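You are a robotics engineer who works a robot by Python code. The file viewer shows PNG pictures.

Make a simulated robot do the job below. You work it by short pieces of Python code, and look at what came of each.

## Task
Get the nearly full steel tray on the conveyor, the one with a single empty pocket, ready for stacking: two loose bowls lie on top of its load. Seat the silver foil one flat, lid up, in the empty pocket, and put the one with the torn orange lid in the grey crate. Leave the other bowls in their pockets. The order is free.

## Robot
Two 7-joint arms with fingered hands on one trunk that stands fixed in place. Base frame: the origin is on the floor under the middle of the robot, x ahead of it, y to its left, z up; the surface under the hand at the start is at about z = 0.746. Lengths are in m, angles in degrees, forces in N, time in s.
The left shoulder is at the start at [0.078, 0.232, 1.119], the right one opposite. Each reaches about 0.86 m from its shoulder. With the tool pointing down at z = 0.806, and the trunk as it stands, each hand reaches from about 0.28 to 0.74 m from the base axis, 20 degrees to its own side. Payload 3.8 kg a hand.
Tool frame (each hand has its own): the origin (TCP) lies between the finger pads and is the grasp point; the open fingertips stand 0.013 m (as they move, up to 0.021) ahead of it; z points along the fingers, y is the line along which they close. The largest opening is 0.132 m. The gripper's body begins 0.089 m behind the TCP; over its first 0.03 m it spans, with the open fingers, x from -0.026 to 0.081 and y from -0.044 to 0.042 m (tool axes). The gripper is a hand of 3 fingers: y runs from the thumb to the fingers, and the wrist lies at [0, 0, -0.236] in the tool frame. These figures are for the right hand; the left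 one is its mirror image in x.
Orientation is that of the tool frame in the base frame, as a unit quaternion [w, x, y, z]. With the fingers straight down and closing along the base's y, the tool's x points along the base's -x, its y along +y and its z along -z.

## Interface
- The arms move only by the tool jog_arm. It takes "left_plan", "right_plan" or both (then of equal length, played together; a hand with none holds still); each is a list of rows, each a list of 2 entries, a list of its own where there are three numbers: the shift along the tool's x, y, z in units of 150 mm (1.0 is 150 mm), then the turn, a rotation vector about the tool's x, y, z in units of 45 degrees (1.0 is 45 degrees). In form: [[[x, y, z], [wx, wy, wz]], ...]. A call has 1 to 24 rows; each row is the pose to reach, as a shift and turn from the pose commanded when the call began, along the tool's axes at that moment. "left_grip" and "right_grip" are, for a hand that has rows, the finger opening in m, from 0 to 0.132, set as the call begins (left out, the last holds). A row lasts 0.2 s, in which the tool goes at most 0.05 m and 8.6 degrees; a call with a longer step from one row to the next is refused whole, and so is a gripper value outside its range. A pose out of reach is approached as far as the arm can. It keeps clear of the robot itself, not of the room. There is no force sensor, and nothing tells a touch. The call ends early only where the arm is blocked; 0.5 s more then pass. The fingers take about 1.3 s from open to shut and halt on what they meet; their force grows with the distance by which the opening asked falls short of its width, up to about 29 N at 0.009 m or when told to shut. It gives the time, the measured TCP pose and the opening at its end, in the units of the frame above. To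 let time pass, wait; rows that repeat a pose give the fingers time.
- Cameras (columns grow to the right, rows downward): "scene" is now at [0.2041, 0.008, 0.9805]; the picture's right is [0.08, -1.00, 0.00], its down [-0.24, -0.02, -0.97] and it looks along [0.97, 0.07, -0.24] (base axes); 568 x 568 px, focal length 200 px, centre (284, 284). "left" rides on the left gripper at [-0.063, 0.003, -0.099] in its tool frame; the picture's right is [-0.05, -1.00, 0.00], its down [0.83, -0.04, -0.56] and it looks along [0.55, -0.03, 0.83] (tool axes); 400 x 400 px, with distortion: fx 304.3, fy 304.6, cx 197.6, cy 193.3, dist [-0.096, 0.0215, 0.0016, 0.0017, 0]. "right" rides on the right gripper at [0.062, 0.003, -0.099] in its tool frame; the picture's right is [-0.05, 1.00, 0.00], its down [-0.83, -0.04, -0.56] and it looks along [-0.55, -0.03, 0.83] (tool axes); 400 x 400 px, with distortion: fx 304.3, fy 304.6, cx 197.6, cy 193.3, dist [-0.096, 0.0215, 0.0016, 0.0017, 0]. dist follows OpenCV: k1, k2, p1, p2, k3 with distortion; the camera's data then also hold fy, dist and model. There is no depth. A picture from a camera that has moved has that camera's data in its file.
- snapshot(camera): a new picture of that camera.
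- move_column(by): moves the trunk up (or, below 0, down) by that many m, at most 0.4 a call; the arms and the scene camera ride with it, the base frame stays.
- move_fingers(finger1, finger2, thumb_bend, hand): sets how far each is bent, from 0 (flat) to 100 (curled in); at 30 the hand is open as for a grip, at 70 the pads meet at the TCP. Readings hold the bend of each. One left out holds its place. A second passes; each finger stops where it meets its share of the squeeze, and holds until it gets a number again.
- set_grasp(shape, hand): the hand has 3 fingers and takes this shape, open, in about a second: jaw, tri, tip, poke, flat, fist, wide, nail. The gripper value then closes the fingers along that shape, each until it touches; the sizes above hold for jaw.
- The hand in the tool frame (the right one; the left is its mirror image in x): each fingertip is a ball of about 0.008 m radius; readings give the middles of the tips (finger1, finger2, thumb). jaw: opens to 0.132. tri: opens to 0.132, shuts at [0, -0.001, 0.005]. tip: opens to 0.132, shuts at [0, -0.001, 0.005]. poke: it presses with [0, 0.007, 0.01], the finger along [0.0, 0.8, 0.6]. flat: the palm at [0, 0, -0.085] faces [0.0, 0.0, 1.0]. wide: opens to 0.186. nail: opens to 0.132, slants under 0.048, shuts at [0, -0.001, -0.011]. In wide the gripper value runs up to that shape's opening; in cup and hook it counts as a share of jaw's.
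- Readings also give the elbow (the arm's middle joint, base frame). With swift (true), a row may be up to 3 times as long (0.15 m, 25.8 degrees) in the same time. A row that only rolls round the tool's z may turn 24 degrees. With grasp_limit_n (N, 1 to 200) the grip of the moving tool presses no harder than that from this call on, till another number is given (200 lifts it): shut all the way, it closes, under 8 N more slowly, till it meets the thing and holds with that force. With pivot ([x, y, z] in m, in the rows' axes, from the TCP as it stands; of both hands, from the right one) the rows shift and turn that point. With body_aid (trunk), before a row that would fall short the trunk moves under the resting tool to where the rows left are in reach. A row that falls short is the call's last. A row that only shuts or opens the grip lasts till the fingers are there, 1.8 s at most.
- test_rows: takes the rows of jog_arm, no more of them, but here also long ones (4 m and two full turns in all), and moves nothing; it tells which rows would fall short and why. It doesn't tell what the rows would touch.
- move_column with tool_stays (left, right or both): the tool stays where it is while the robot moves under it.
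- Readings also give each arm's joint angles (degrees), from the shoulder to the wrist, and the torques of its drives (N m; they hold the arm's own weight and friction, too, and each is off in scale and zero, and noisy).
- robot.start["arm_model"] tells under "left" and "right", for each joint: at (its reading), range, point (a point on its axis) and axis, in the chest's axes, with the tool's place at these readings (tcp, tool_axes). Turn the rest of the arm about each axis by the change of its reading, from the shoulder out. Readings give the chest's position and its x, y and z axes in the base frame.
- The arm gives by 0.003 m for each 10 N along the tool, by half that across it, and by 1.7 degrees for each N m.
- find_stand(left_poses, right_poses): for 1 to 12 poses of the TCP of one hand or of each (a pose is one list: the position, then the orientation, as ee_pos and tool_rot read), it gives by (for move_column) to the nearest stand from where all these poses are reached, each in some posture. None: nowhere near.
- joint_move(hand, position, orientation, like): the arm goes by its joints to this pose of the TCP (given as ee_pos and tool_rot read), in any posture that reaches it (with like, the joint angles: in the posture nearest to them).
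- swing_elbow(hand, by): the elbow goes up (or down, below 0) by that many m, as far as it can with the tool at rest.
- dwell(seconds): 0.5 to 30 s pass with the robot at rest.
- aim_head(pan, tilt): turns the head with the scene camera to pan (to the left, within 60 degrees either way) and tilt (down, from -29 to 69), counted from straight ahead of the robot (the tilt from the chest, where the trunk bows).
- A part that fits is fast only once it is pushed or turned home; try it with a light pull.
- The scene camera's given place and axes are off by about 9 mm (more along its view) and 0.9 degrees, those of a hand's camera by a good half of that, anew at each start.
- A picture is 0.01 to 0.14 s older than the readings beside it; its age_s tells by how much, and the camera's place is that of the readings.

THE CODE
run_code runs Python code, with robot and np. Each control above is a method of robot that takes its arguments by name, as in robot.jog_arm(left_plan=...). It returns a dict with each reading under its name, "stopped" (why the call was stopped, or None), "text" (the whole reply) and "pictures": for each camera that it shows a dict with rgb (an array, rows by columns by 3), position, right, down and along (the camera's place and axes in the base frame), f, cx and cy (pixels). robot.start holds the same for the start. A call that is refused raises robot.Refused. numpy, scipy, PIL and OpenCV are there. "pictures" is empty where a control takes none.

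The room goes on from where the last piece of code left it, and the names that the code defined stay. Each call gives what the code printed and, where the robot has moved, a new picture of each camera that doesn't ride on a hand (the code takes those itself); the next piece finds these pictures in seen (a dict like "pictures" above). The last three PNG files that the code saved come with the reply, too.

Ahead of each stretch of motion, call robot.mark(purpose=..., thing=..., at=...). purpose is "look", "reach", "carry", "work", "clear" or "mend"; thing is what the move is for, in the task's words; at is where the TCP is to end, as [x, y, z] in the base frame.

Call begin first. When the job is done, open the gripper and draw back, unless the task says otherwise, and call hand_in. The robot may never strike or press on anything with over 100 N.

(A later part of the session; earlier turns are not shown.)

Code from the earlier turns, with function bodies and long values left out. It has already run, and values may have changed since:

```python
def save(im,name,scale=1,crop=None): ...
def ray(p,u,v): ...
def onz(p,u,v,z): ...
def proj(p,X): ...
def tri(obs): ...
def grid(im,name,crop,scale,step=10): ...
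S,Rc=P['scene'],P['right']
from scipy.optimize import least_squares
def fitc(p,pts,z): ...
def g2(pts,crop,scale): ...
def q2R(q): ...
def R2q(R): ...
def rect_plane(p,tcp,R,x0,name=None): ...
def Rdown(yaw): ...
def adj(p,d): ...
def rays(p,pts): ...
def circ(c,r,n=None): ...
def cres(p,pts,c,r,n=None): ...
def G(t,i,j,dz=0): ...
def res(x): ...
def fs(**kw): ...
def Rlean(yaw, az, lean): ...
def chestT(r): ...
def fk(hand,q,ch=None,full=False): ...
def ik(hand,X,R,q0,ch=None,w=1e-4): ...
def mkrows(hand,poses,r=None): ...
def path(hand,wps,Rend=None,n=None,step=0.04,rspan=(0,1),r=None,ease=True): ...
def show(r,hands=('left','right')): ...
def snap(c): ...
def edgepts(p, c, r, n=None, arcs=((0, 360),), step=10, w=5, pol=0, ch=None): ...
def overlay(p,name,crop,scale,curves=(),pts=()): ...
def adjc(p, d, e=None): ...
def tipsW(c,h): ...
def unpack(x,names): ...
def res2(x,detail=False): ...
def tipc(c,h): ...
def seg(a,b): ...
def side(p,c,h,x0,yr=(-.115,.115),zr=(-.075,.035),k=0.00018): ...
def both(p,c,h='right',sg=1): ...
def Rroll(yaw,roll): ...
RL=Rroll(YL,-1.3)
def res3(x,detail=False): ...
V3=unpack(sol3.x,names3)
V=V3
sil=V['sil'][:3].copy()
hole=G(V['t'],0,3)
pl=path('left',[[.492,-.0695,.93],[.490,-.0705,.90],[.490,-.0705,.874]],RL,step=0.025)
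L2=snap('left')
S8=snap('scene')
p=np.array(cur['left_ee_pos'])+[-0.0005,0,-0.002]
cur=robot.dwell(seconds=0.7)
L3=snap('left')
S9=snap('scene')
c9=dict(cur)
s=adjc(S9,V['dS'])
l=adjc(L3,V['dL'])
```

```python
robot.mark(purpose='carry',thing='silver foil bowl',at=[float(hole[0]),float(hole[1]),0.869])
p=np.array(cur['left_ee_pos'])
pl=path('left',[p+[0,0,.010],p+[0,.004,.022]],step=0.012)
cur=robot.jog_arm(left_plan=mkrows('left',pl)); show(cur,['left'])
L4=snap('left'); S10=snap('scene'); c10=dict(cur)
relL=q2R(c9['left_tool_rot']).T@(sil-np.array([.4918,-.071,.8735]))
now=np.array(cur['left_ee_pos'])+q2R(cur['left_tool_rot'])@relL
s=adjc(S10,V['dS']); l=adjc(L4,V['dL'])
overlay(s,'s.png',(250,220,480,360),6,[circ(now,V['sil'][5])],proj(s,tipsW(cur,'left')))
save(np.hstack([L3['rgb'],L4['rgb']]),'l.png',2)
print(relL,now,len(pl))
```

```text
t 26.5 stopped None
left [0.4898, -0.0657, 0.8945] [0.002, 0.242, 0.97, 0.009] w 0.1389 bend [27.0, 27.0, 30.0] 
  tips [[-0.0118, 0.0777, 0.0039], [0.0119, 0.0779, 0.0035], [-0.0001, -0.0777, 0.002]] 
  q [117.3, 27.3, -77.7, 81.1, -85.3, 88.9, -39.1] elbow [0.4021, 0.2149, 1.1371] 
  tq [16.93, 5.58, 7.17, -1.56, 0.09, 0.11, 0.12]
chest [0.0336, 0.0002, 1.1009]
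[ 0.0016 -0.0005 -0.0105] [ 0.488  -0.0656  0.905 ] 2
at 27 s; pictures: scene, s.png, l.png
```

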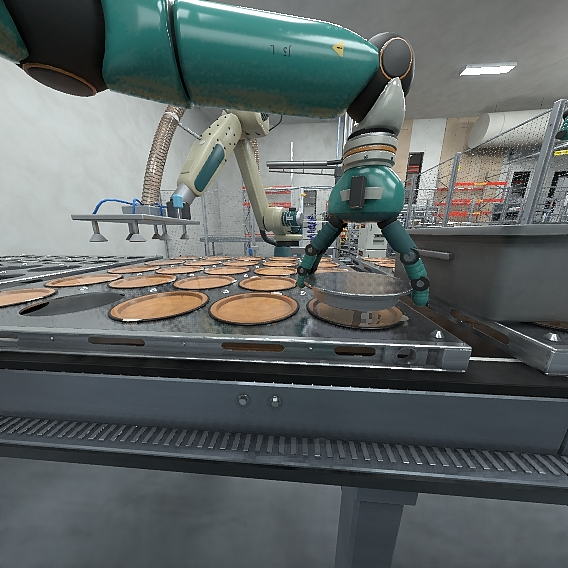

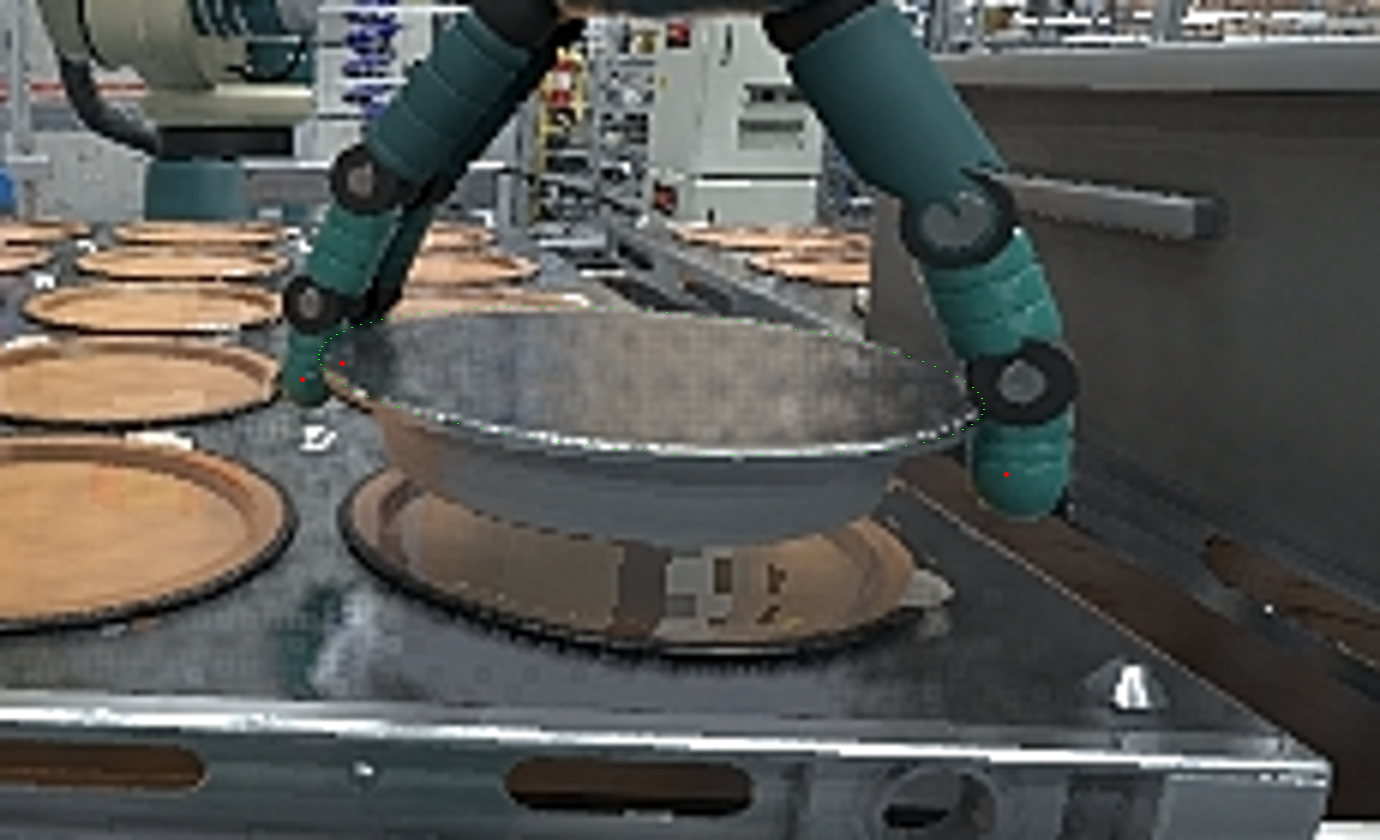

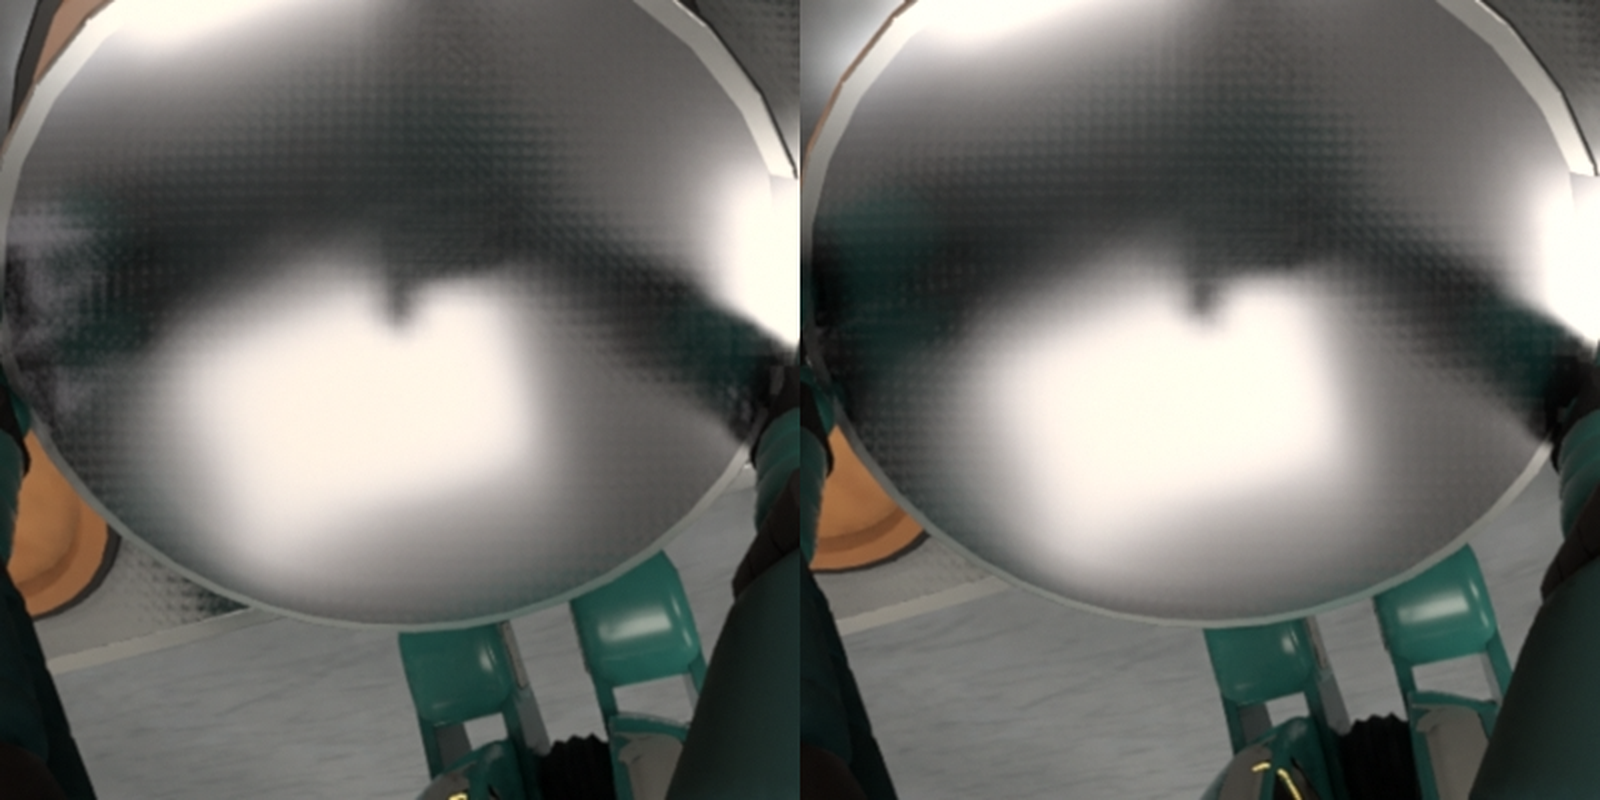

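```python
RP=Rroll(-41,-1.3)
tgt=hole-RP@relL; print(tgt)
cc=dict(cur); cc['left_ee_pos']=[.4905,-.0665,.8947]
pl=path('left',[[.498,.10,.899],[.507,.30,.898],[tgt[0],tgt[1],.894]],RP,step=0.046,r=cc)
t=robot.test_rows(left_plan=mkrows('left',pl+[([tgt[0],tgt[1],.868],RP)],cc)); print(len(pl),t['text'])
if 'fall short' not in t['text']:
    cur=robot.jog_arm(left_plan=mkrows('left',pl,cc)); show(cur,['left'])
    L5=snap('left'); S11=snap('scene'); c11=dict(cur)
    now=np.array(cur['left_ee_pos'])+q2R(cur['left_tool_rot'])@relL
    s=adjc(S11,V['dS']); l=adjc(L5,V['dL'])
    overlay(s,'s.png',(0,230,180,340),8,[circ(now,V['sil'][5]),circ(hole,V['hr'])],proj(s,tipsW(cur,'left')))
    overlay(l,'l.png',(0,0,400,400),3,[circ(now,V['sil'][5]),circ(G(V['t'],0,4,.002),V['R0'])])
    save(np.hstack([L4['rgb'],L5['rgb']]),'b.png',2)
```

```text
[0.5105 0.3847 0.8436]
12 every row is in reach
left fingertips at the last pose, as now bent (base frame): [[0.569, 0.435, 0.868], [0.551, 0.452, 0.869], [0.459, 0.326, 0.866]]
t 29.4 stopped None
left [0.5082, 0.3855, 0.8968] [0.004, 0.347, 0.938, 0.013] w 0.1384 bend [27.0, 27.0, 30.0] 
  tips [[-0.0118, 0.0777, 0.0039], [0.0119, 0.0779, 0.0035], [-0.0001, -0.0777, 0.002]] 
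  q [99.2, 89.5, -74.9, 98.5, -82.1, 83.8, -98.3] elbow [0.2389, 0.5124, 1.1608] 
  tq [11.82, 6.72, 7.21, -1.42, -0.05, 0.07, 0.16]
chest [0.0342, -0.0011, 1.1]
at 29 s; pictures: scene, s.png, l.png, b.png
```

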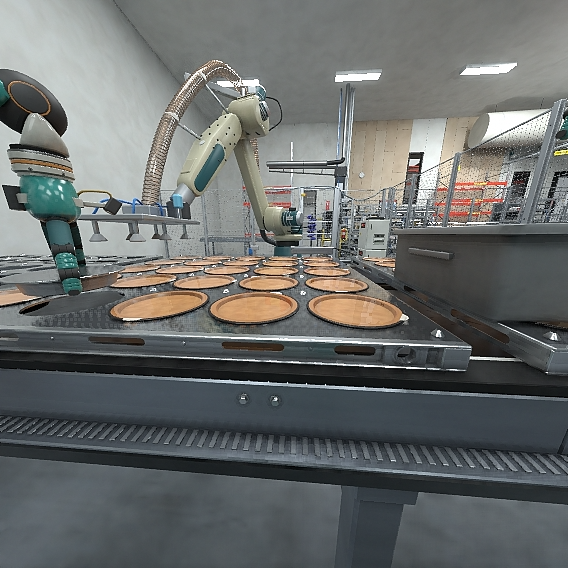

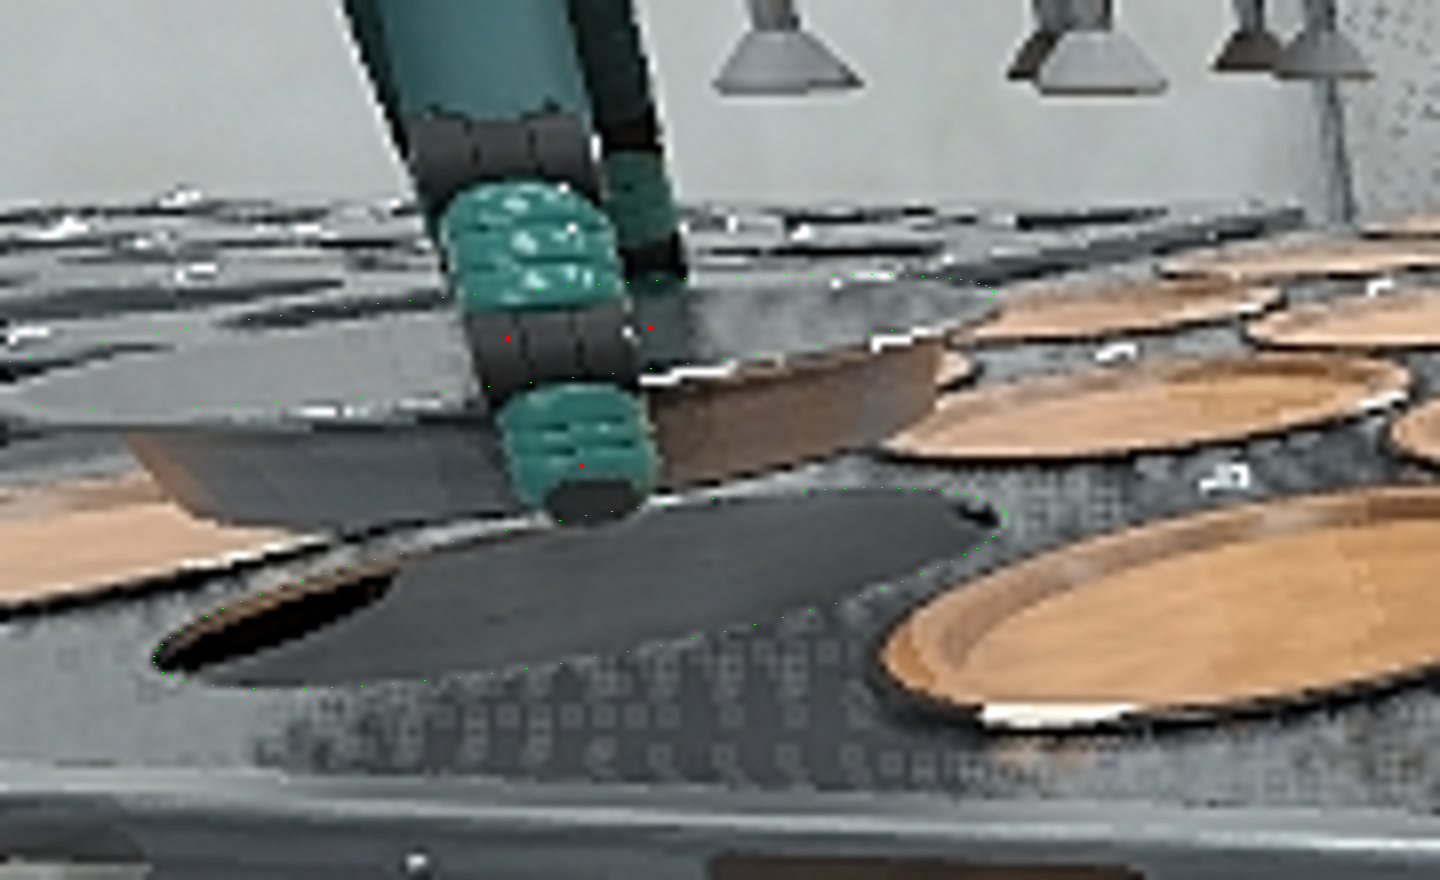

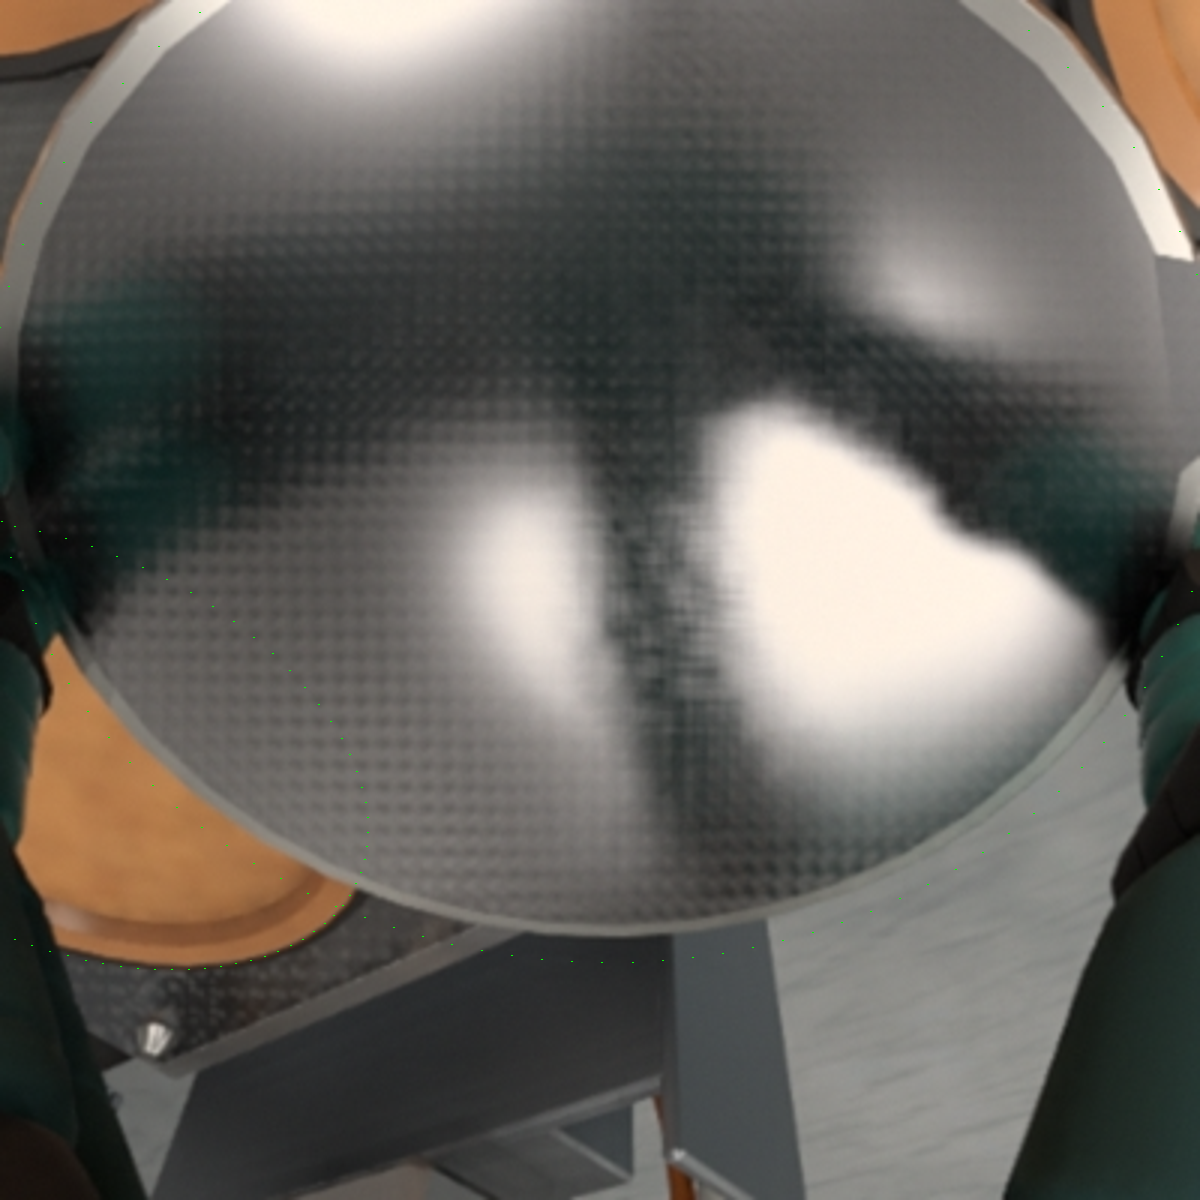

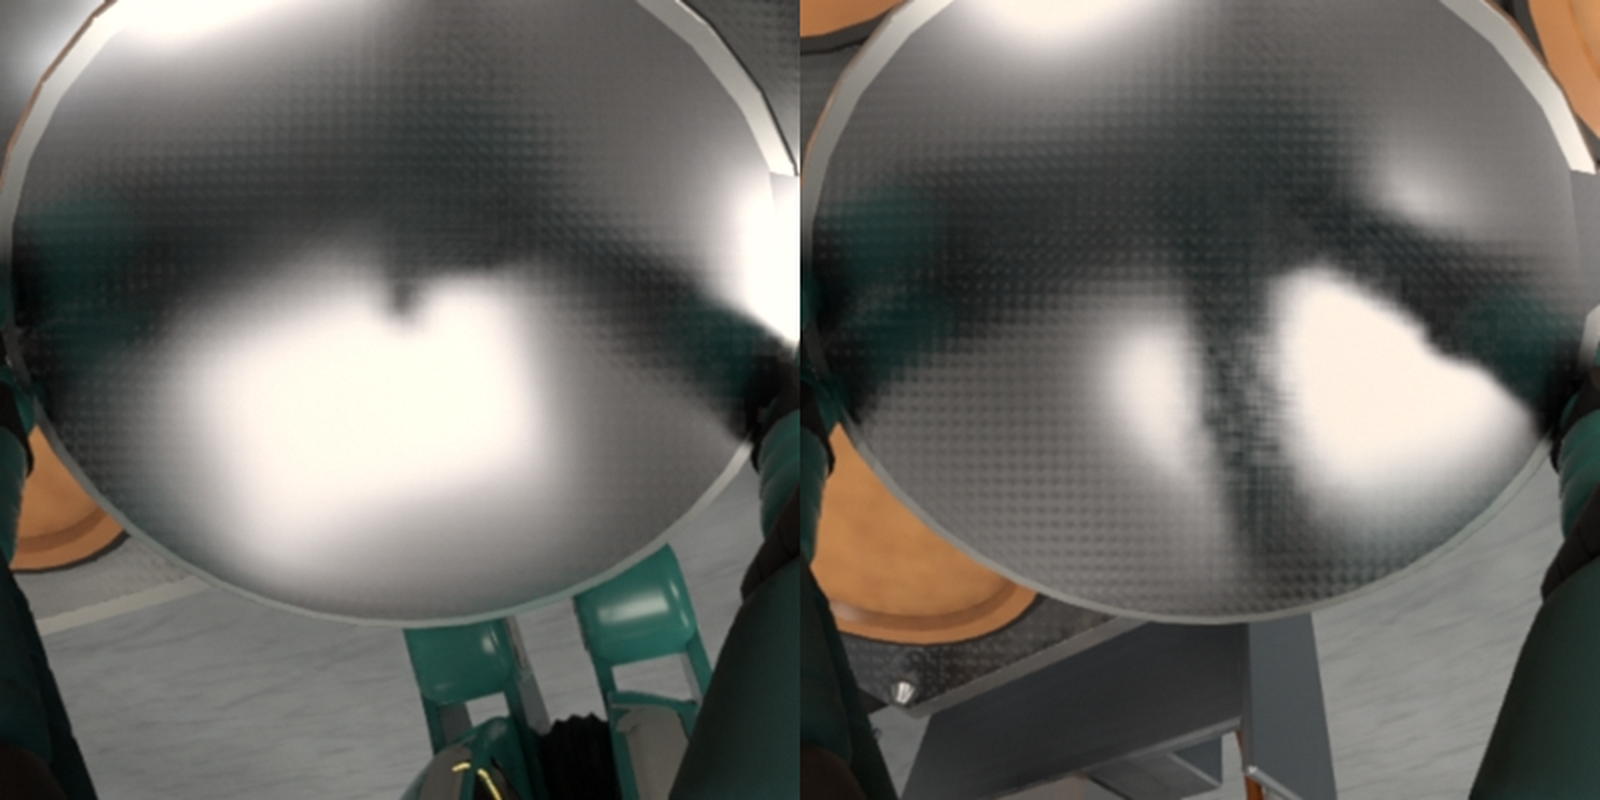

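```python
cr=(0,0,400,400)
rimL5=g2([(140,25),(60,125),(8,255),(75,660),(150,755),(260,843),(380,898),(500,928),(620,936),(750,921),(880,878),(1000,803),(1100,700),(1194,255),(1145,140),(1060,35)],cr,3)
n04=g2([(60,952),(120,964),(180,966),(250,956),(310,932),(355,895)],cr,3)
n13=g2([(3,80),(50,74),(95,62)],cr,3)
l=adjc(L5,V['dL']); s=adjc(S11,V['dS'])
print('n04',cres(l,n04,G(V['t'],0,4,.002),V['R0']),'n14?',cres(l,n13,G(V['t'],1,3,.002),V['R0']))
for rad in (.070,.071):
    f=least_squares(lambda q:np.r_[cres(l,rimL5,q[:3],rad,q[3:5]),q[3:5]/.01],[*now,0,0]); print(rad,f.x,np.abs(f.fun).max(),'minus hole',f.x[:3]-hole)
botS=g2([(185,505),(230,524),(320,533),(420,526),(500,514),(680,487),(790,466),(880,440),(932,405)],(0,230,180,340),8)
holeS11=g2([(150,660),(200,682),(290,688),(420,680),(560,660),(700,635),(830,600),(950,560),(1002,520),(960,494),(860,486),(740,492)],(0,230,180,340),8)
f2=least_squares(lambda q:cres(s,holeS11,[q[0],q[1],hole[2]],V['hr']),hole[:2]); print('hole in scene',f2.x,hole)
f3=least_squares(lambda q:cres(s,botS,[q[0],q[1],f.x[2]-.0237],.0537),hole[:2]); print('bottom in scene',f3.x,f3.fun)
print('fk',fk('left',cur['left_joint angles'])[0],cur['left_ee_pos'])
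```

```text
n04 [-0.6159 -0.6692 -1.2111 -1.4707 -0.734   1.5315] n14? [-2.0716 -0.5907  0.7686]
0.07 [ 0.5101  0.3838  0.9059  0.0039 -0.0001] 1.212843244173474 minus hole [ 0.0014 -0.0014  0.0518]
0.071 [ 0.5095  0.3844  0.9046  0.0039 -0.0001] 1.2128433289320124 minus hole [ 0.0007 -0.0009  0.0505]
hole in scene [0.5095 0.3869] [0.5088 0.3852 0.8541]
bottom in scene [0.5084 0.3852] [ 0.1743 -0.1534  0.6467  0.4228 -0.1418 -0.3603 -0.242  -0.3562  0.5424]
fk [0.5095 0.3841 0.8969] [0.5082, 0.3855, 0.8968]
at 29 s; pictures: none, as the robot has not moved
```

```python
p=np.array(cur['left_ee_pos']); Rn=q2R(cur['left_tool_rot'])
pl=[(p+[0,.0005,-.010],Rn),(p+[0,.001,-.020],Rn),(p+[0,.001,-.0255],Rn),(p+[0,.001,-.0275],Rn)]
cur=robot.jog_arm(left_plan=mkrows('left',pl)); show(cur,['left'])
L6=snap('left'); S12=snap('scene'); c12=dict(cur)
print(tipsW(cur,'left'))
now=np.array(cur['left_ee_pos'])+(f.x[:3]-np.array(c11['left_ee_pos']))
s=adjc(S12,V['dS']); l=adjc(L6,V['dL'])
overlay(s,'s.png',(0,230,180,340),8,[circ(now,.071),circ(hole,V['hr'])],proj(s,tipsW(cur,'left')))
overlay(l,'l.png',(0,0,400,400),2.5,[circ(now,.071),circ(G(V['t'],0,4,.002),V['R0'])])
```

```text
t 30.5 stopped None
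left [0.5092, 0.385, 0.8691] [0.003, 0.347, 0.938, 0.013] w 0.1399 bend [28.0, 27.0, 30.0] 
  tips [[-0.0117, 0.0765, 0.0032], [0.0119, 0.0779, 0.0035], [-0.0001, -0.0777, 0.002]] 
  q [96.3, 88.5, -75.7, 98.6, -83.8, 80.4, -98.0] elbow [0.2396, 0.5116, 1.1474] 
  tq [11.31, 7.66, 7.37, -1.82, -0.02, -0.06, 0.13]
chest [0.0343, -0.0011, 1.1]
[[0.5679 0.4355 0.8679]
 [0.5509 0.4519 0.8677]
 [0.4588 0.326  0.865 ]]
at 31 s; pictures: scene, s.png, l.png
```

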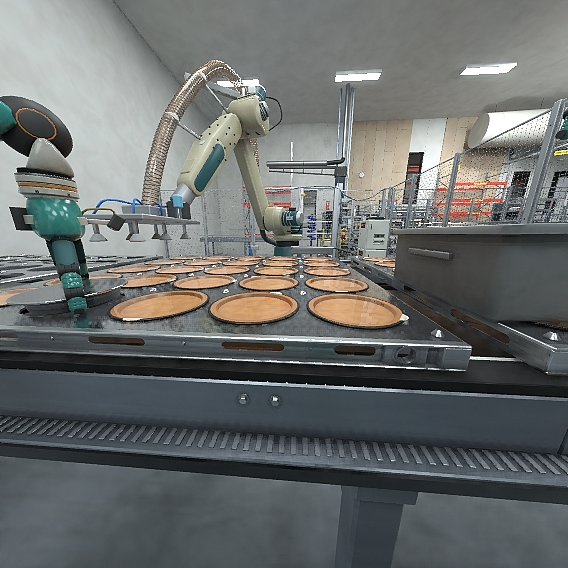

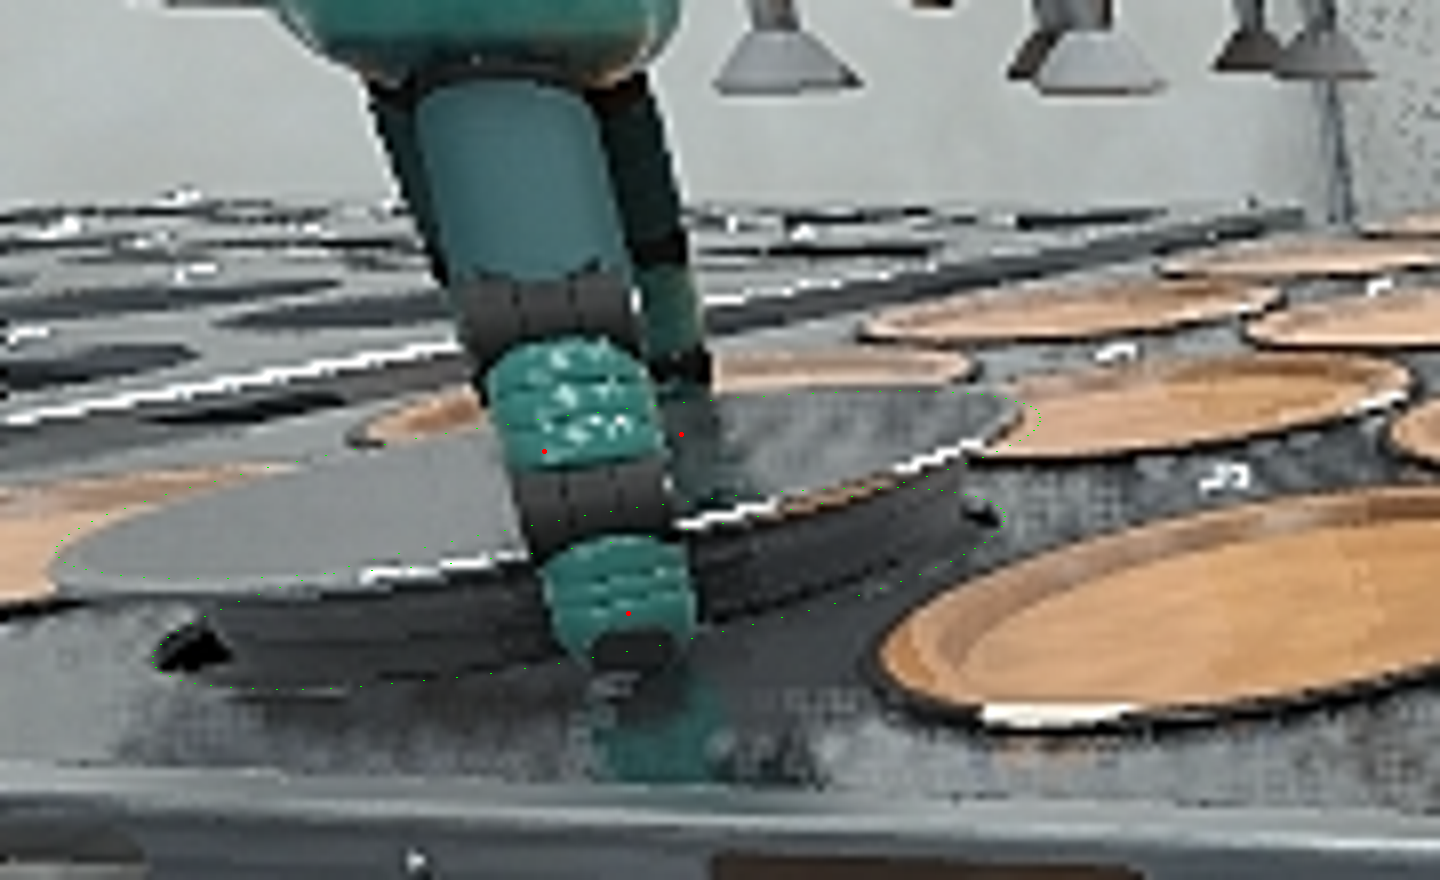

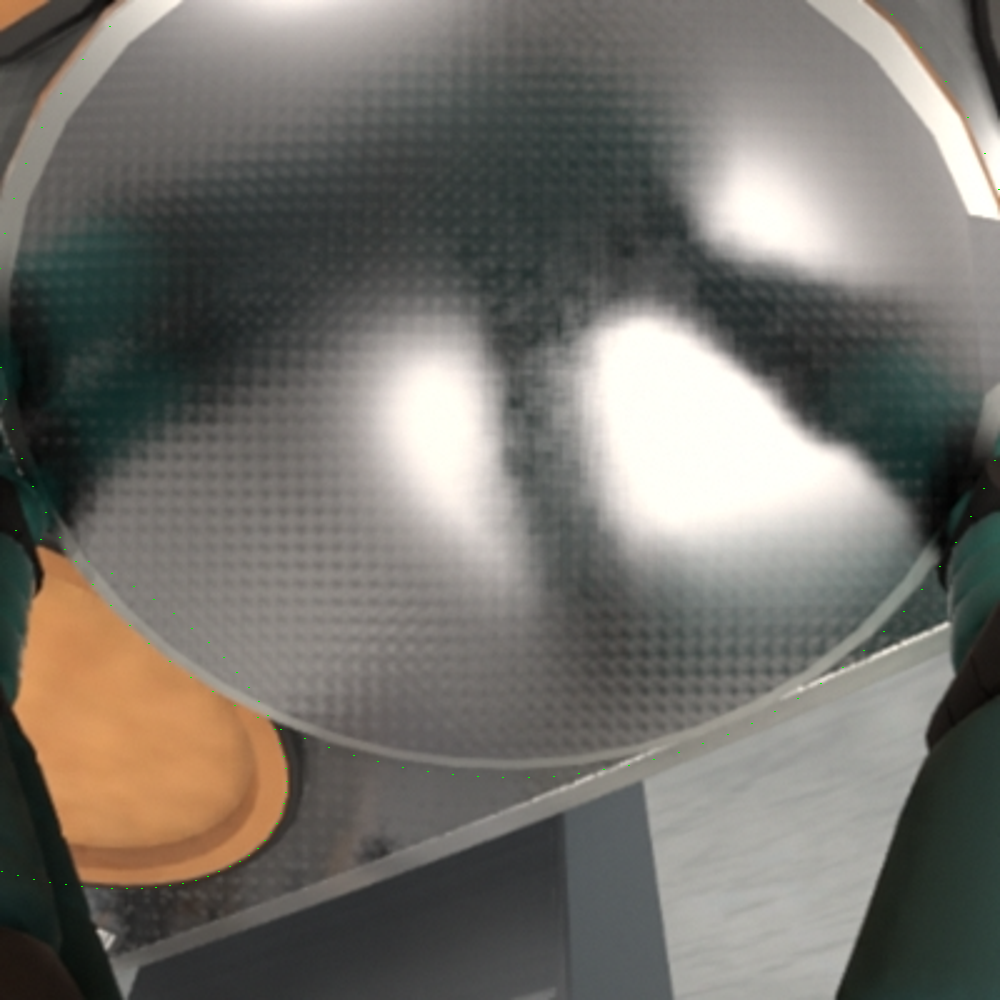

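```python
robot.mark(purpose='clear',thing='silver foil bowl',at=[0.49,0.385,0.99])
cur=robot.jog_arm(left_plan=[[[0,0,0],[0,0,0]]],left_grip=0.153); show(cur,['left'])
L7=snap('left'); S13=snap('scene'); c13=dict(cur)
s=adjc(S13,V['dS']); l=adjc(L7,V['dL'])
overlay(s,'s.png',(0,230,180,340),8,[circ(hole+[0,0,.002],.071)],proj(s,tipsW(cur,'left')))
overlay(l,'l.png',(0,0,400,400),2.5,[circ(hole+[0,0,.002],.071),circ(G(V['t'],0,4,.002),V['R0'])])
```

```text
t 31.8 stopped None
left [0.5092, 0.385, 0.8691] [0.003, 0.347, 0.938, 0.013] w 0.1545 bend [21.0, 21.0, 13.0] 
  tips [[-0.0119, 0.0842, 0.0], [0.0117, 0.0847, -0.0011], [0.0002, -0.0867, -0.0025]] 
  q [96.3, 88.5, -75.7, 98.6, -83.8, 80.4, -98.0] elbow [0.2424, 0.5111, 1.1471] 
  tq [10.63, 7.9, 6.56, -1.55, 0.04, 0.01, 0.11]
chest [0.0342, -0.0012, 1.1]
at 32 s; pictures: scene, s.png, l.png
```

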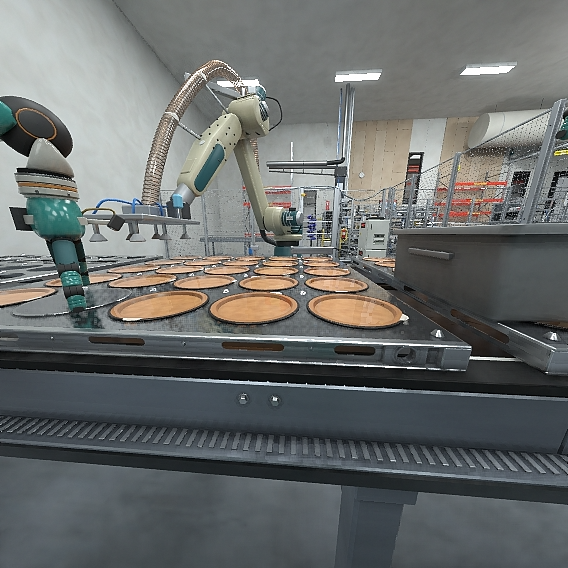

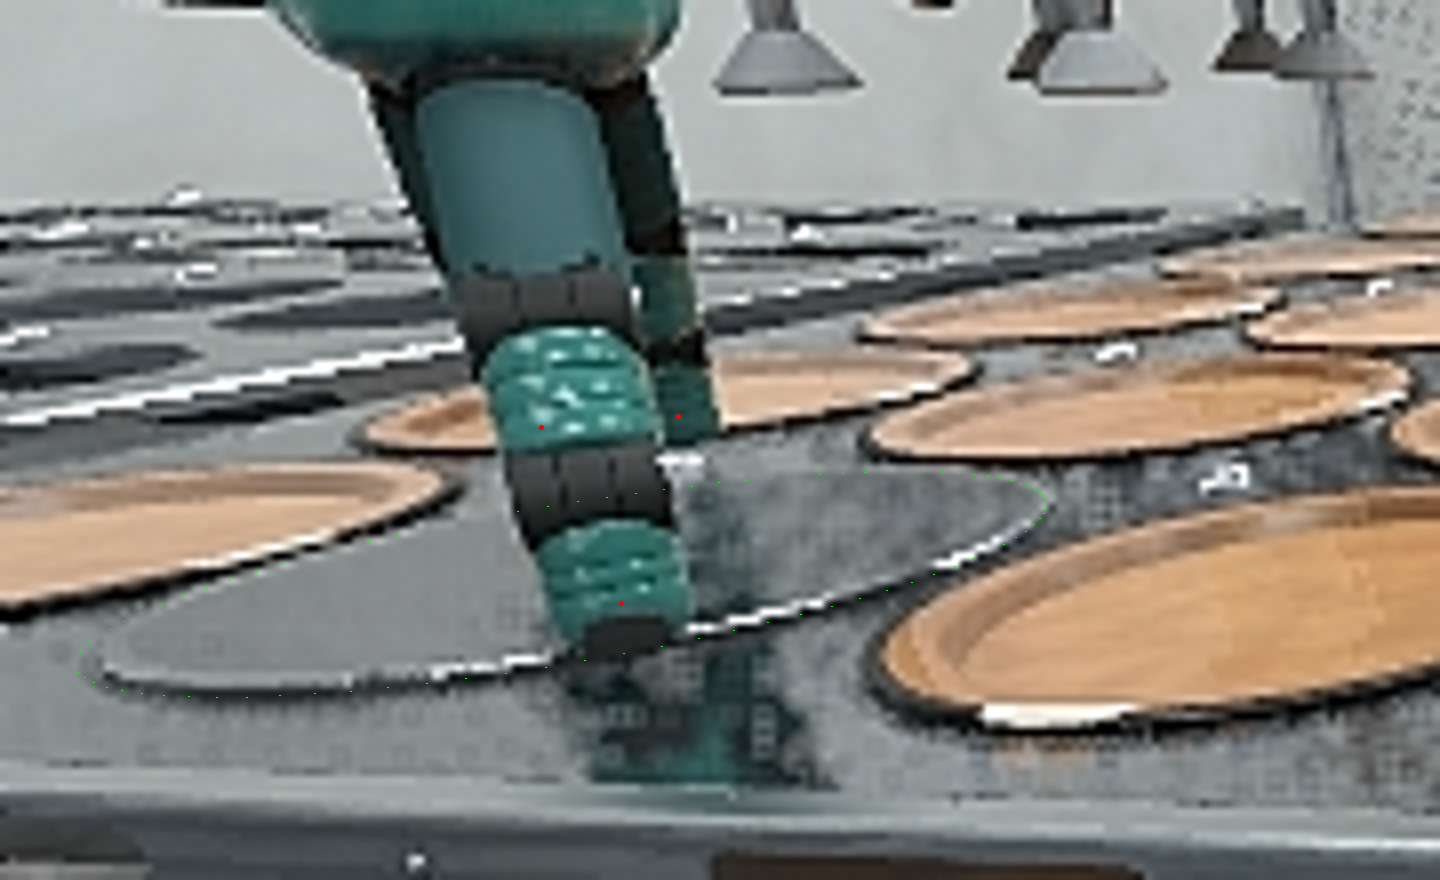

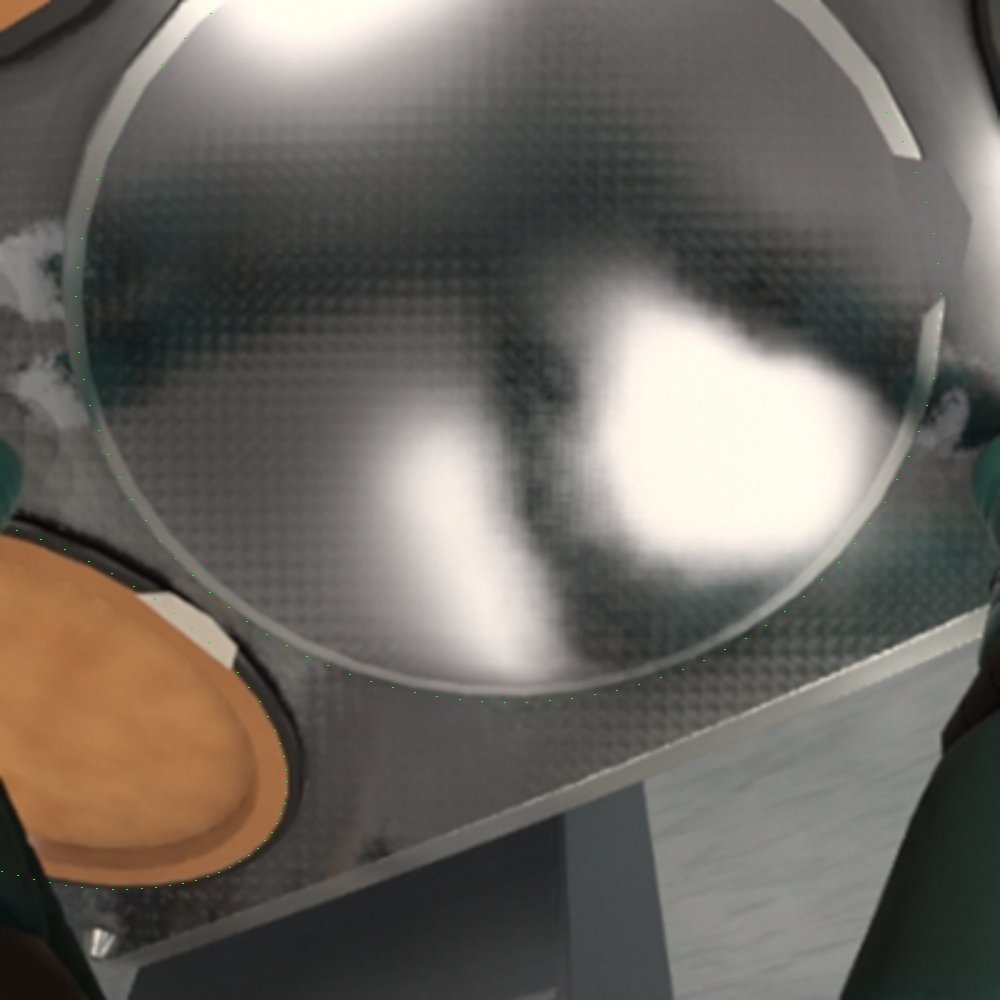

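```python
robot.mark(purpose='clear',thing='silver foil bowl',at=[0.46,0.385,1.05])
pl=path('left',[[.509,.385,.93],[.46,.385,1.05]],step=0.04)
t=robot.test_rows(left_plan=mkrows('left',pl)); print(t['text'])
if 'fall short' not in t['text']:
    cur=robot.jog_arm(left_plan=mkrows('left',pl),left_grip=0.17); show(cur)
    L8=snap('left'); S14=snap('scene'); R8=snap('right')
    save(np.vstack([S['rgb'][210:380],S14['rgb'][210:380]]),'s.png',3)
    save(np.hstack([L8['rgb'],R8['rgb']]),'l.png',2)
    s=adjc(S14,V['dS'])
    overlay(s,'b.png',(0,250,230,340),7,[circ(G(V['t'],0,j,.002),.071) for j in (2,3,4)])
```

```text
every row is in reach
left fingertips at the last pose, as now bent (base frame): [[0.523, 0.441, 1.053], [0.505, 0.457, 1.053], [0.403, 0.321, 1.05]]
t 33.5 stopped None
left [0.4594, 0.3856, 1.0511] [0.004, 0.347, 0.938, 0.014] w 0.1701 bend [12.0, 12.0, 0.0] 
  tips [[-0.0121, 0.0928, -0.0068], [0.0119, 0.0935, -0.0071], [0.0007, -0.0939, -0.009]] 
  q [115.5, 96.8, -68.2, 101.0, -72.4, 104.7, -96.8] elbow [0.2053, 0.5171, 1.2019] 
  tq [8.87, 2.71, 5.9, -2.32, 0.05, 0.1, 0.1]
right [0.5001, -0.382, 1.0911] [0.026, 0.001, 1.0, 0.0] w 0.1322 bend [30.0, 30.0, 28.0] 
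  tips [[0.0113, 0.0737, 0.0058], [-0.0119, 0.0738, 0.005], [0.0002, -0.075, 0.0036]] 
  q [129.8, 90.6, -80.5, 88.9, 108.2, -105.4, -60.8] elbow [0.227, -0.4967, 1.2256] 
  tq [10.64, -0.17, 5.62, -1.2, 0.02, -0.08, 0.02]
chest [0.0353, 0.0006, 1.0968]
at 33 s; pictures: scene, s.png, l.png, b.png
```

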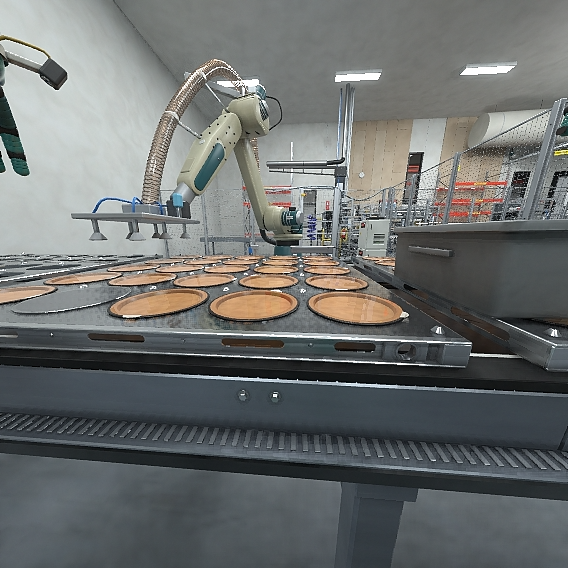

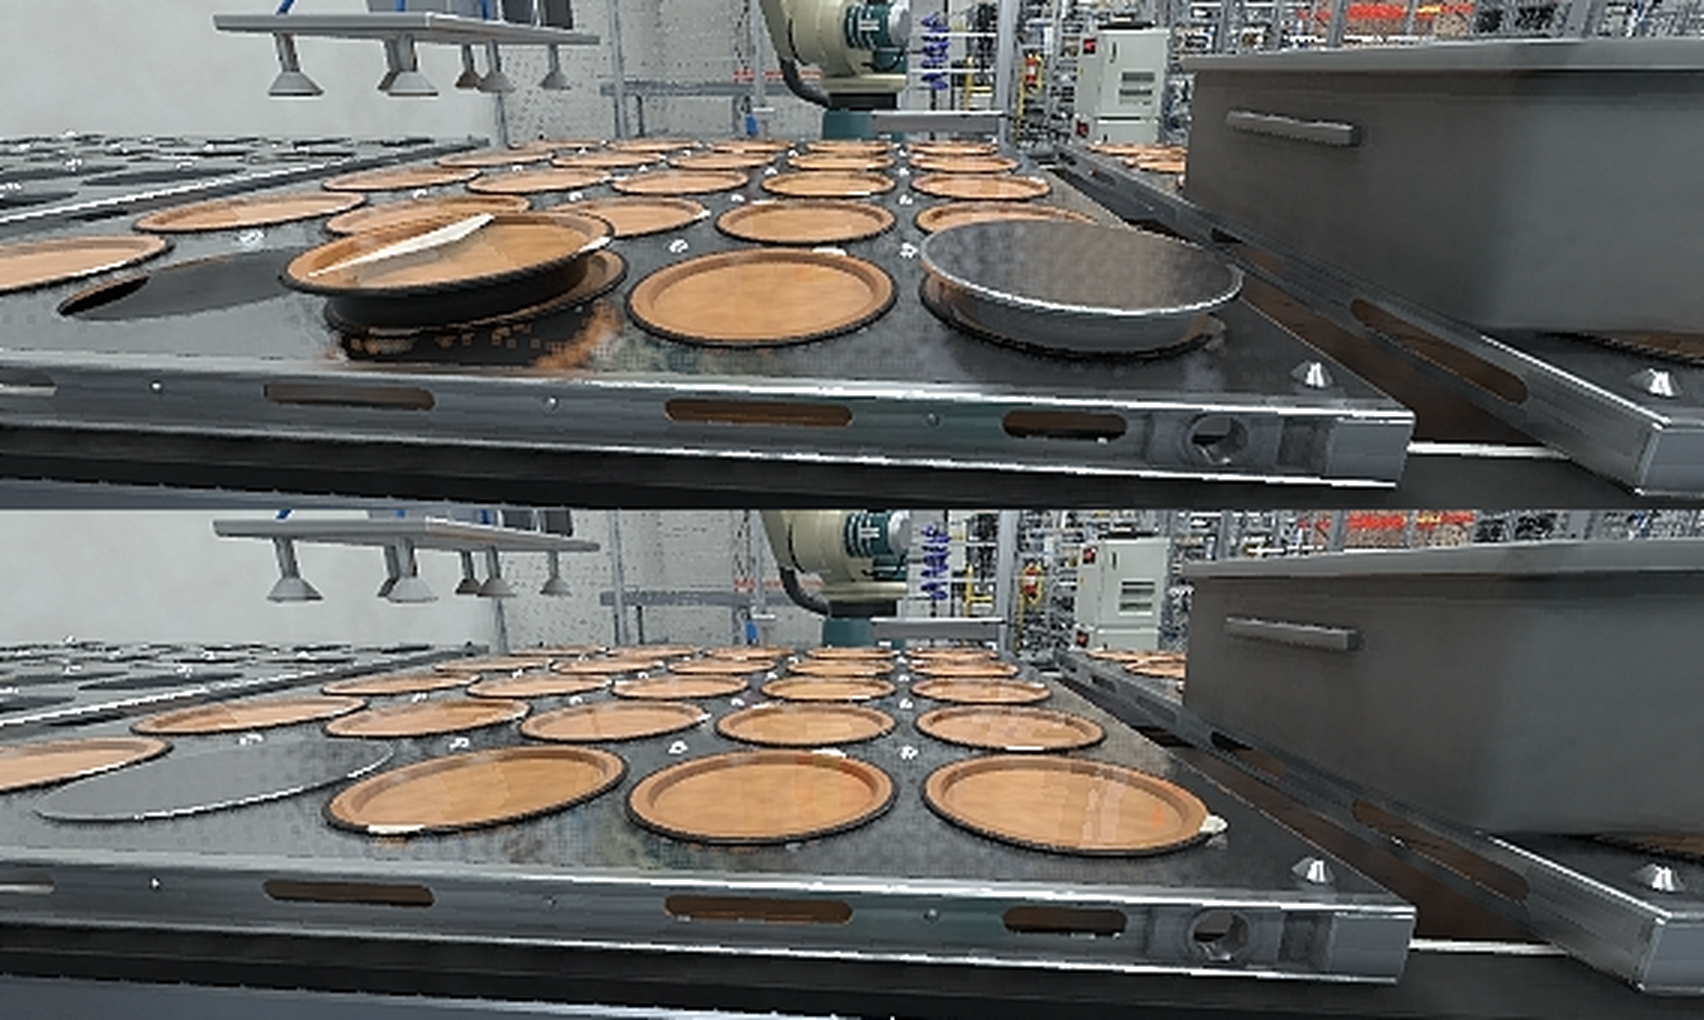

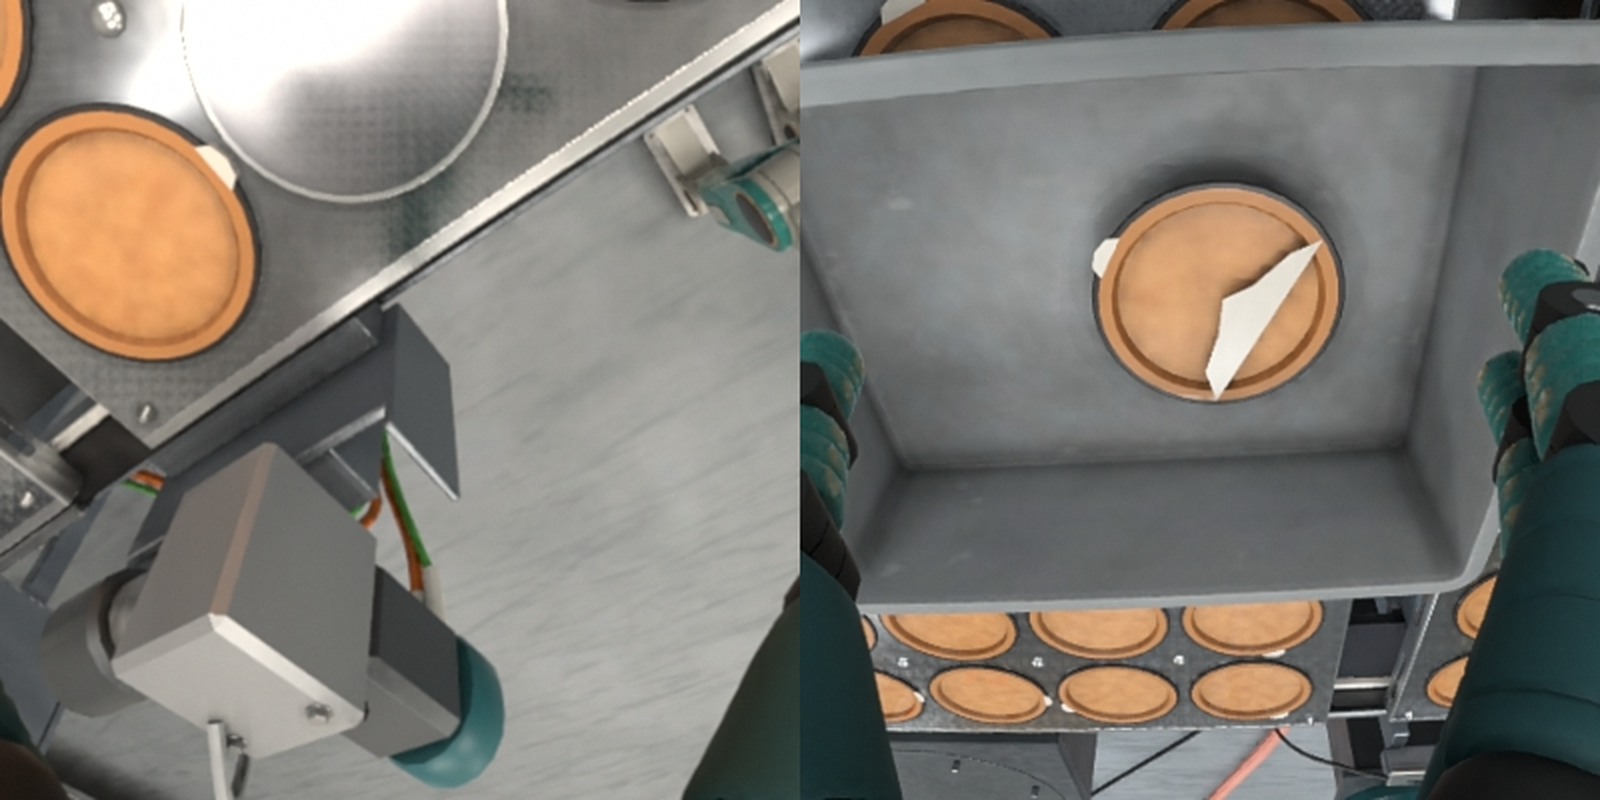

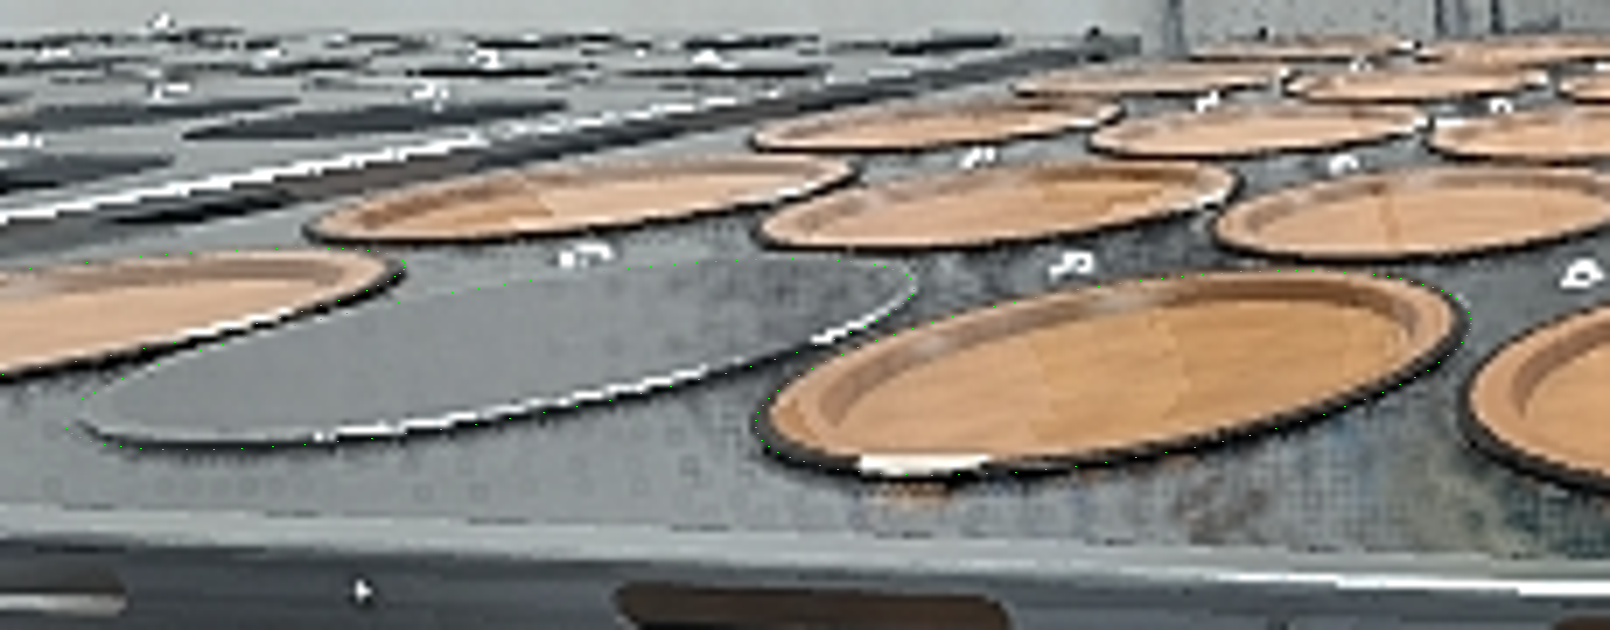

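Request:
hand_in()

```text
Handed in.
```

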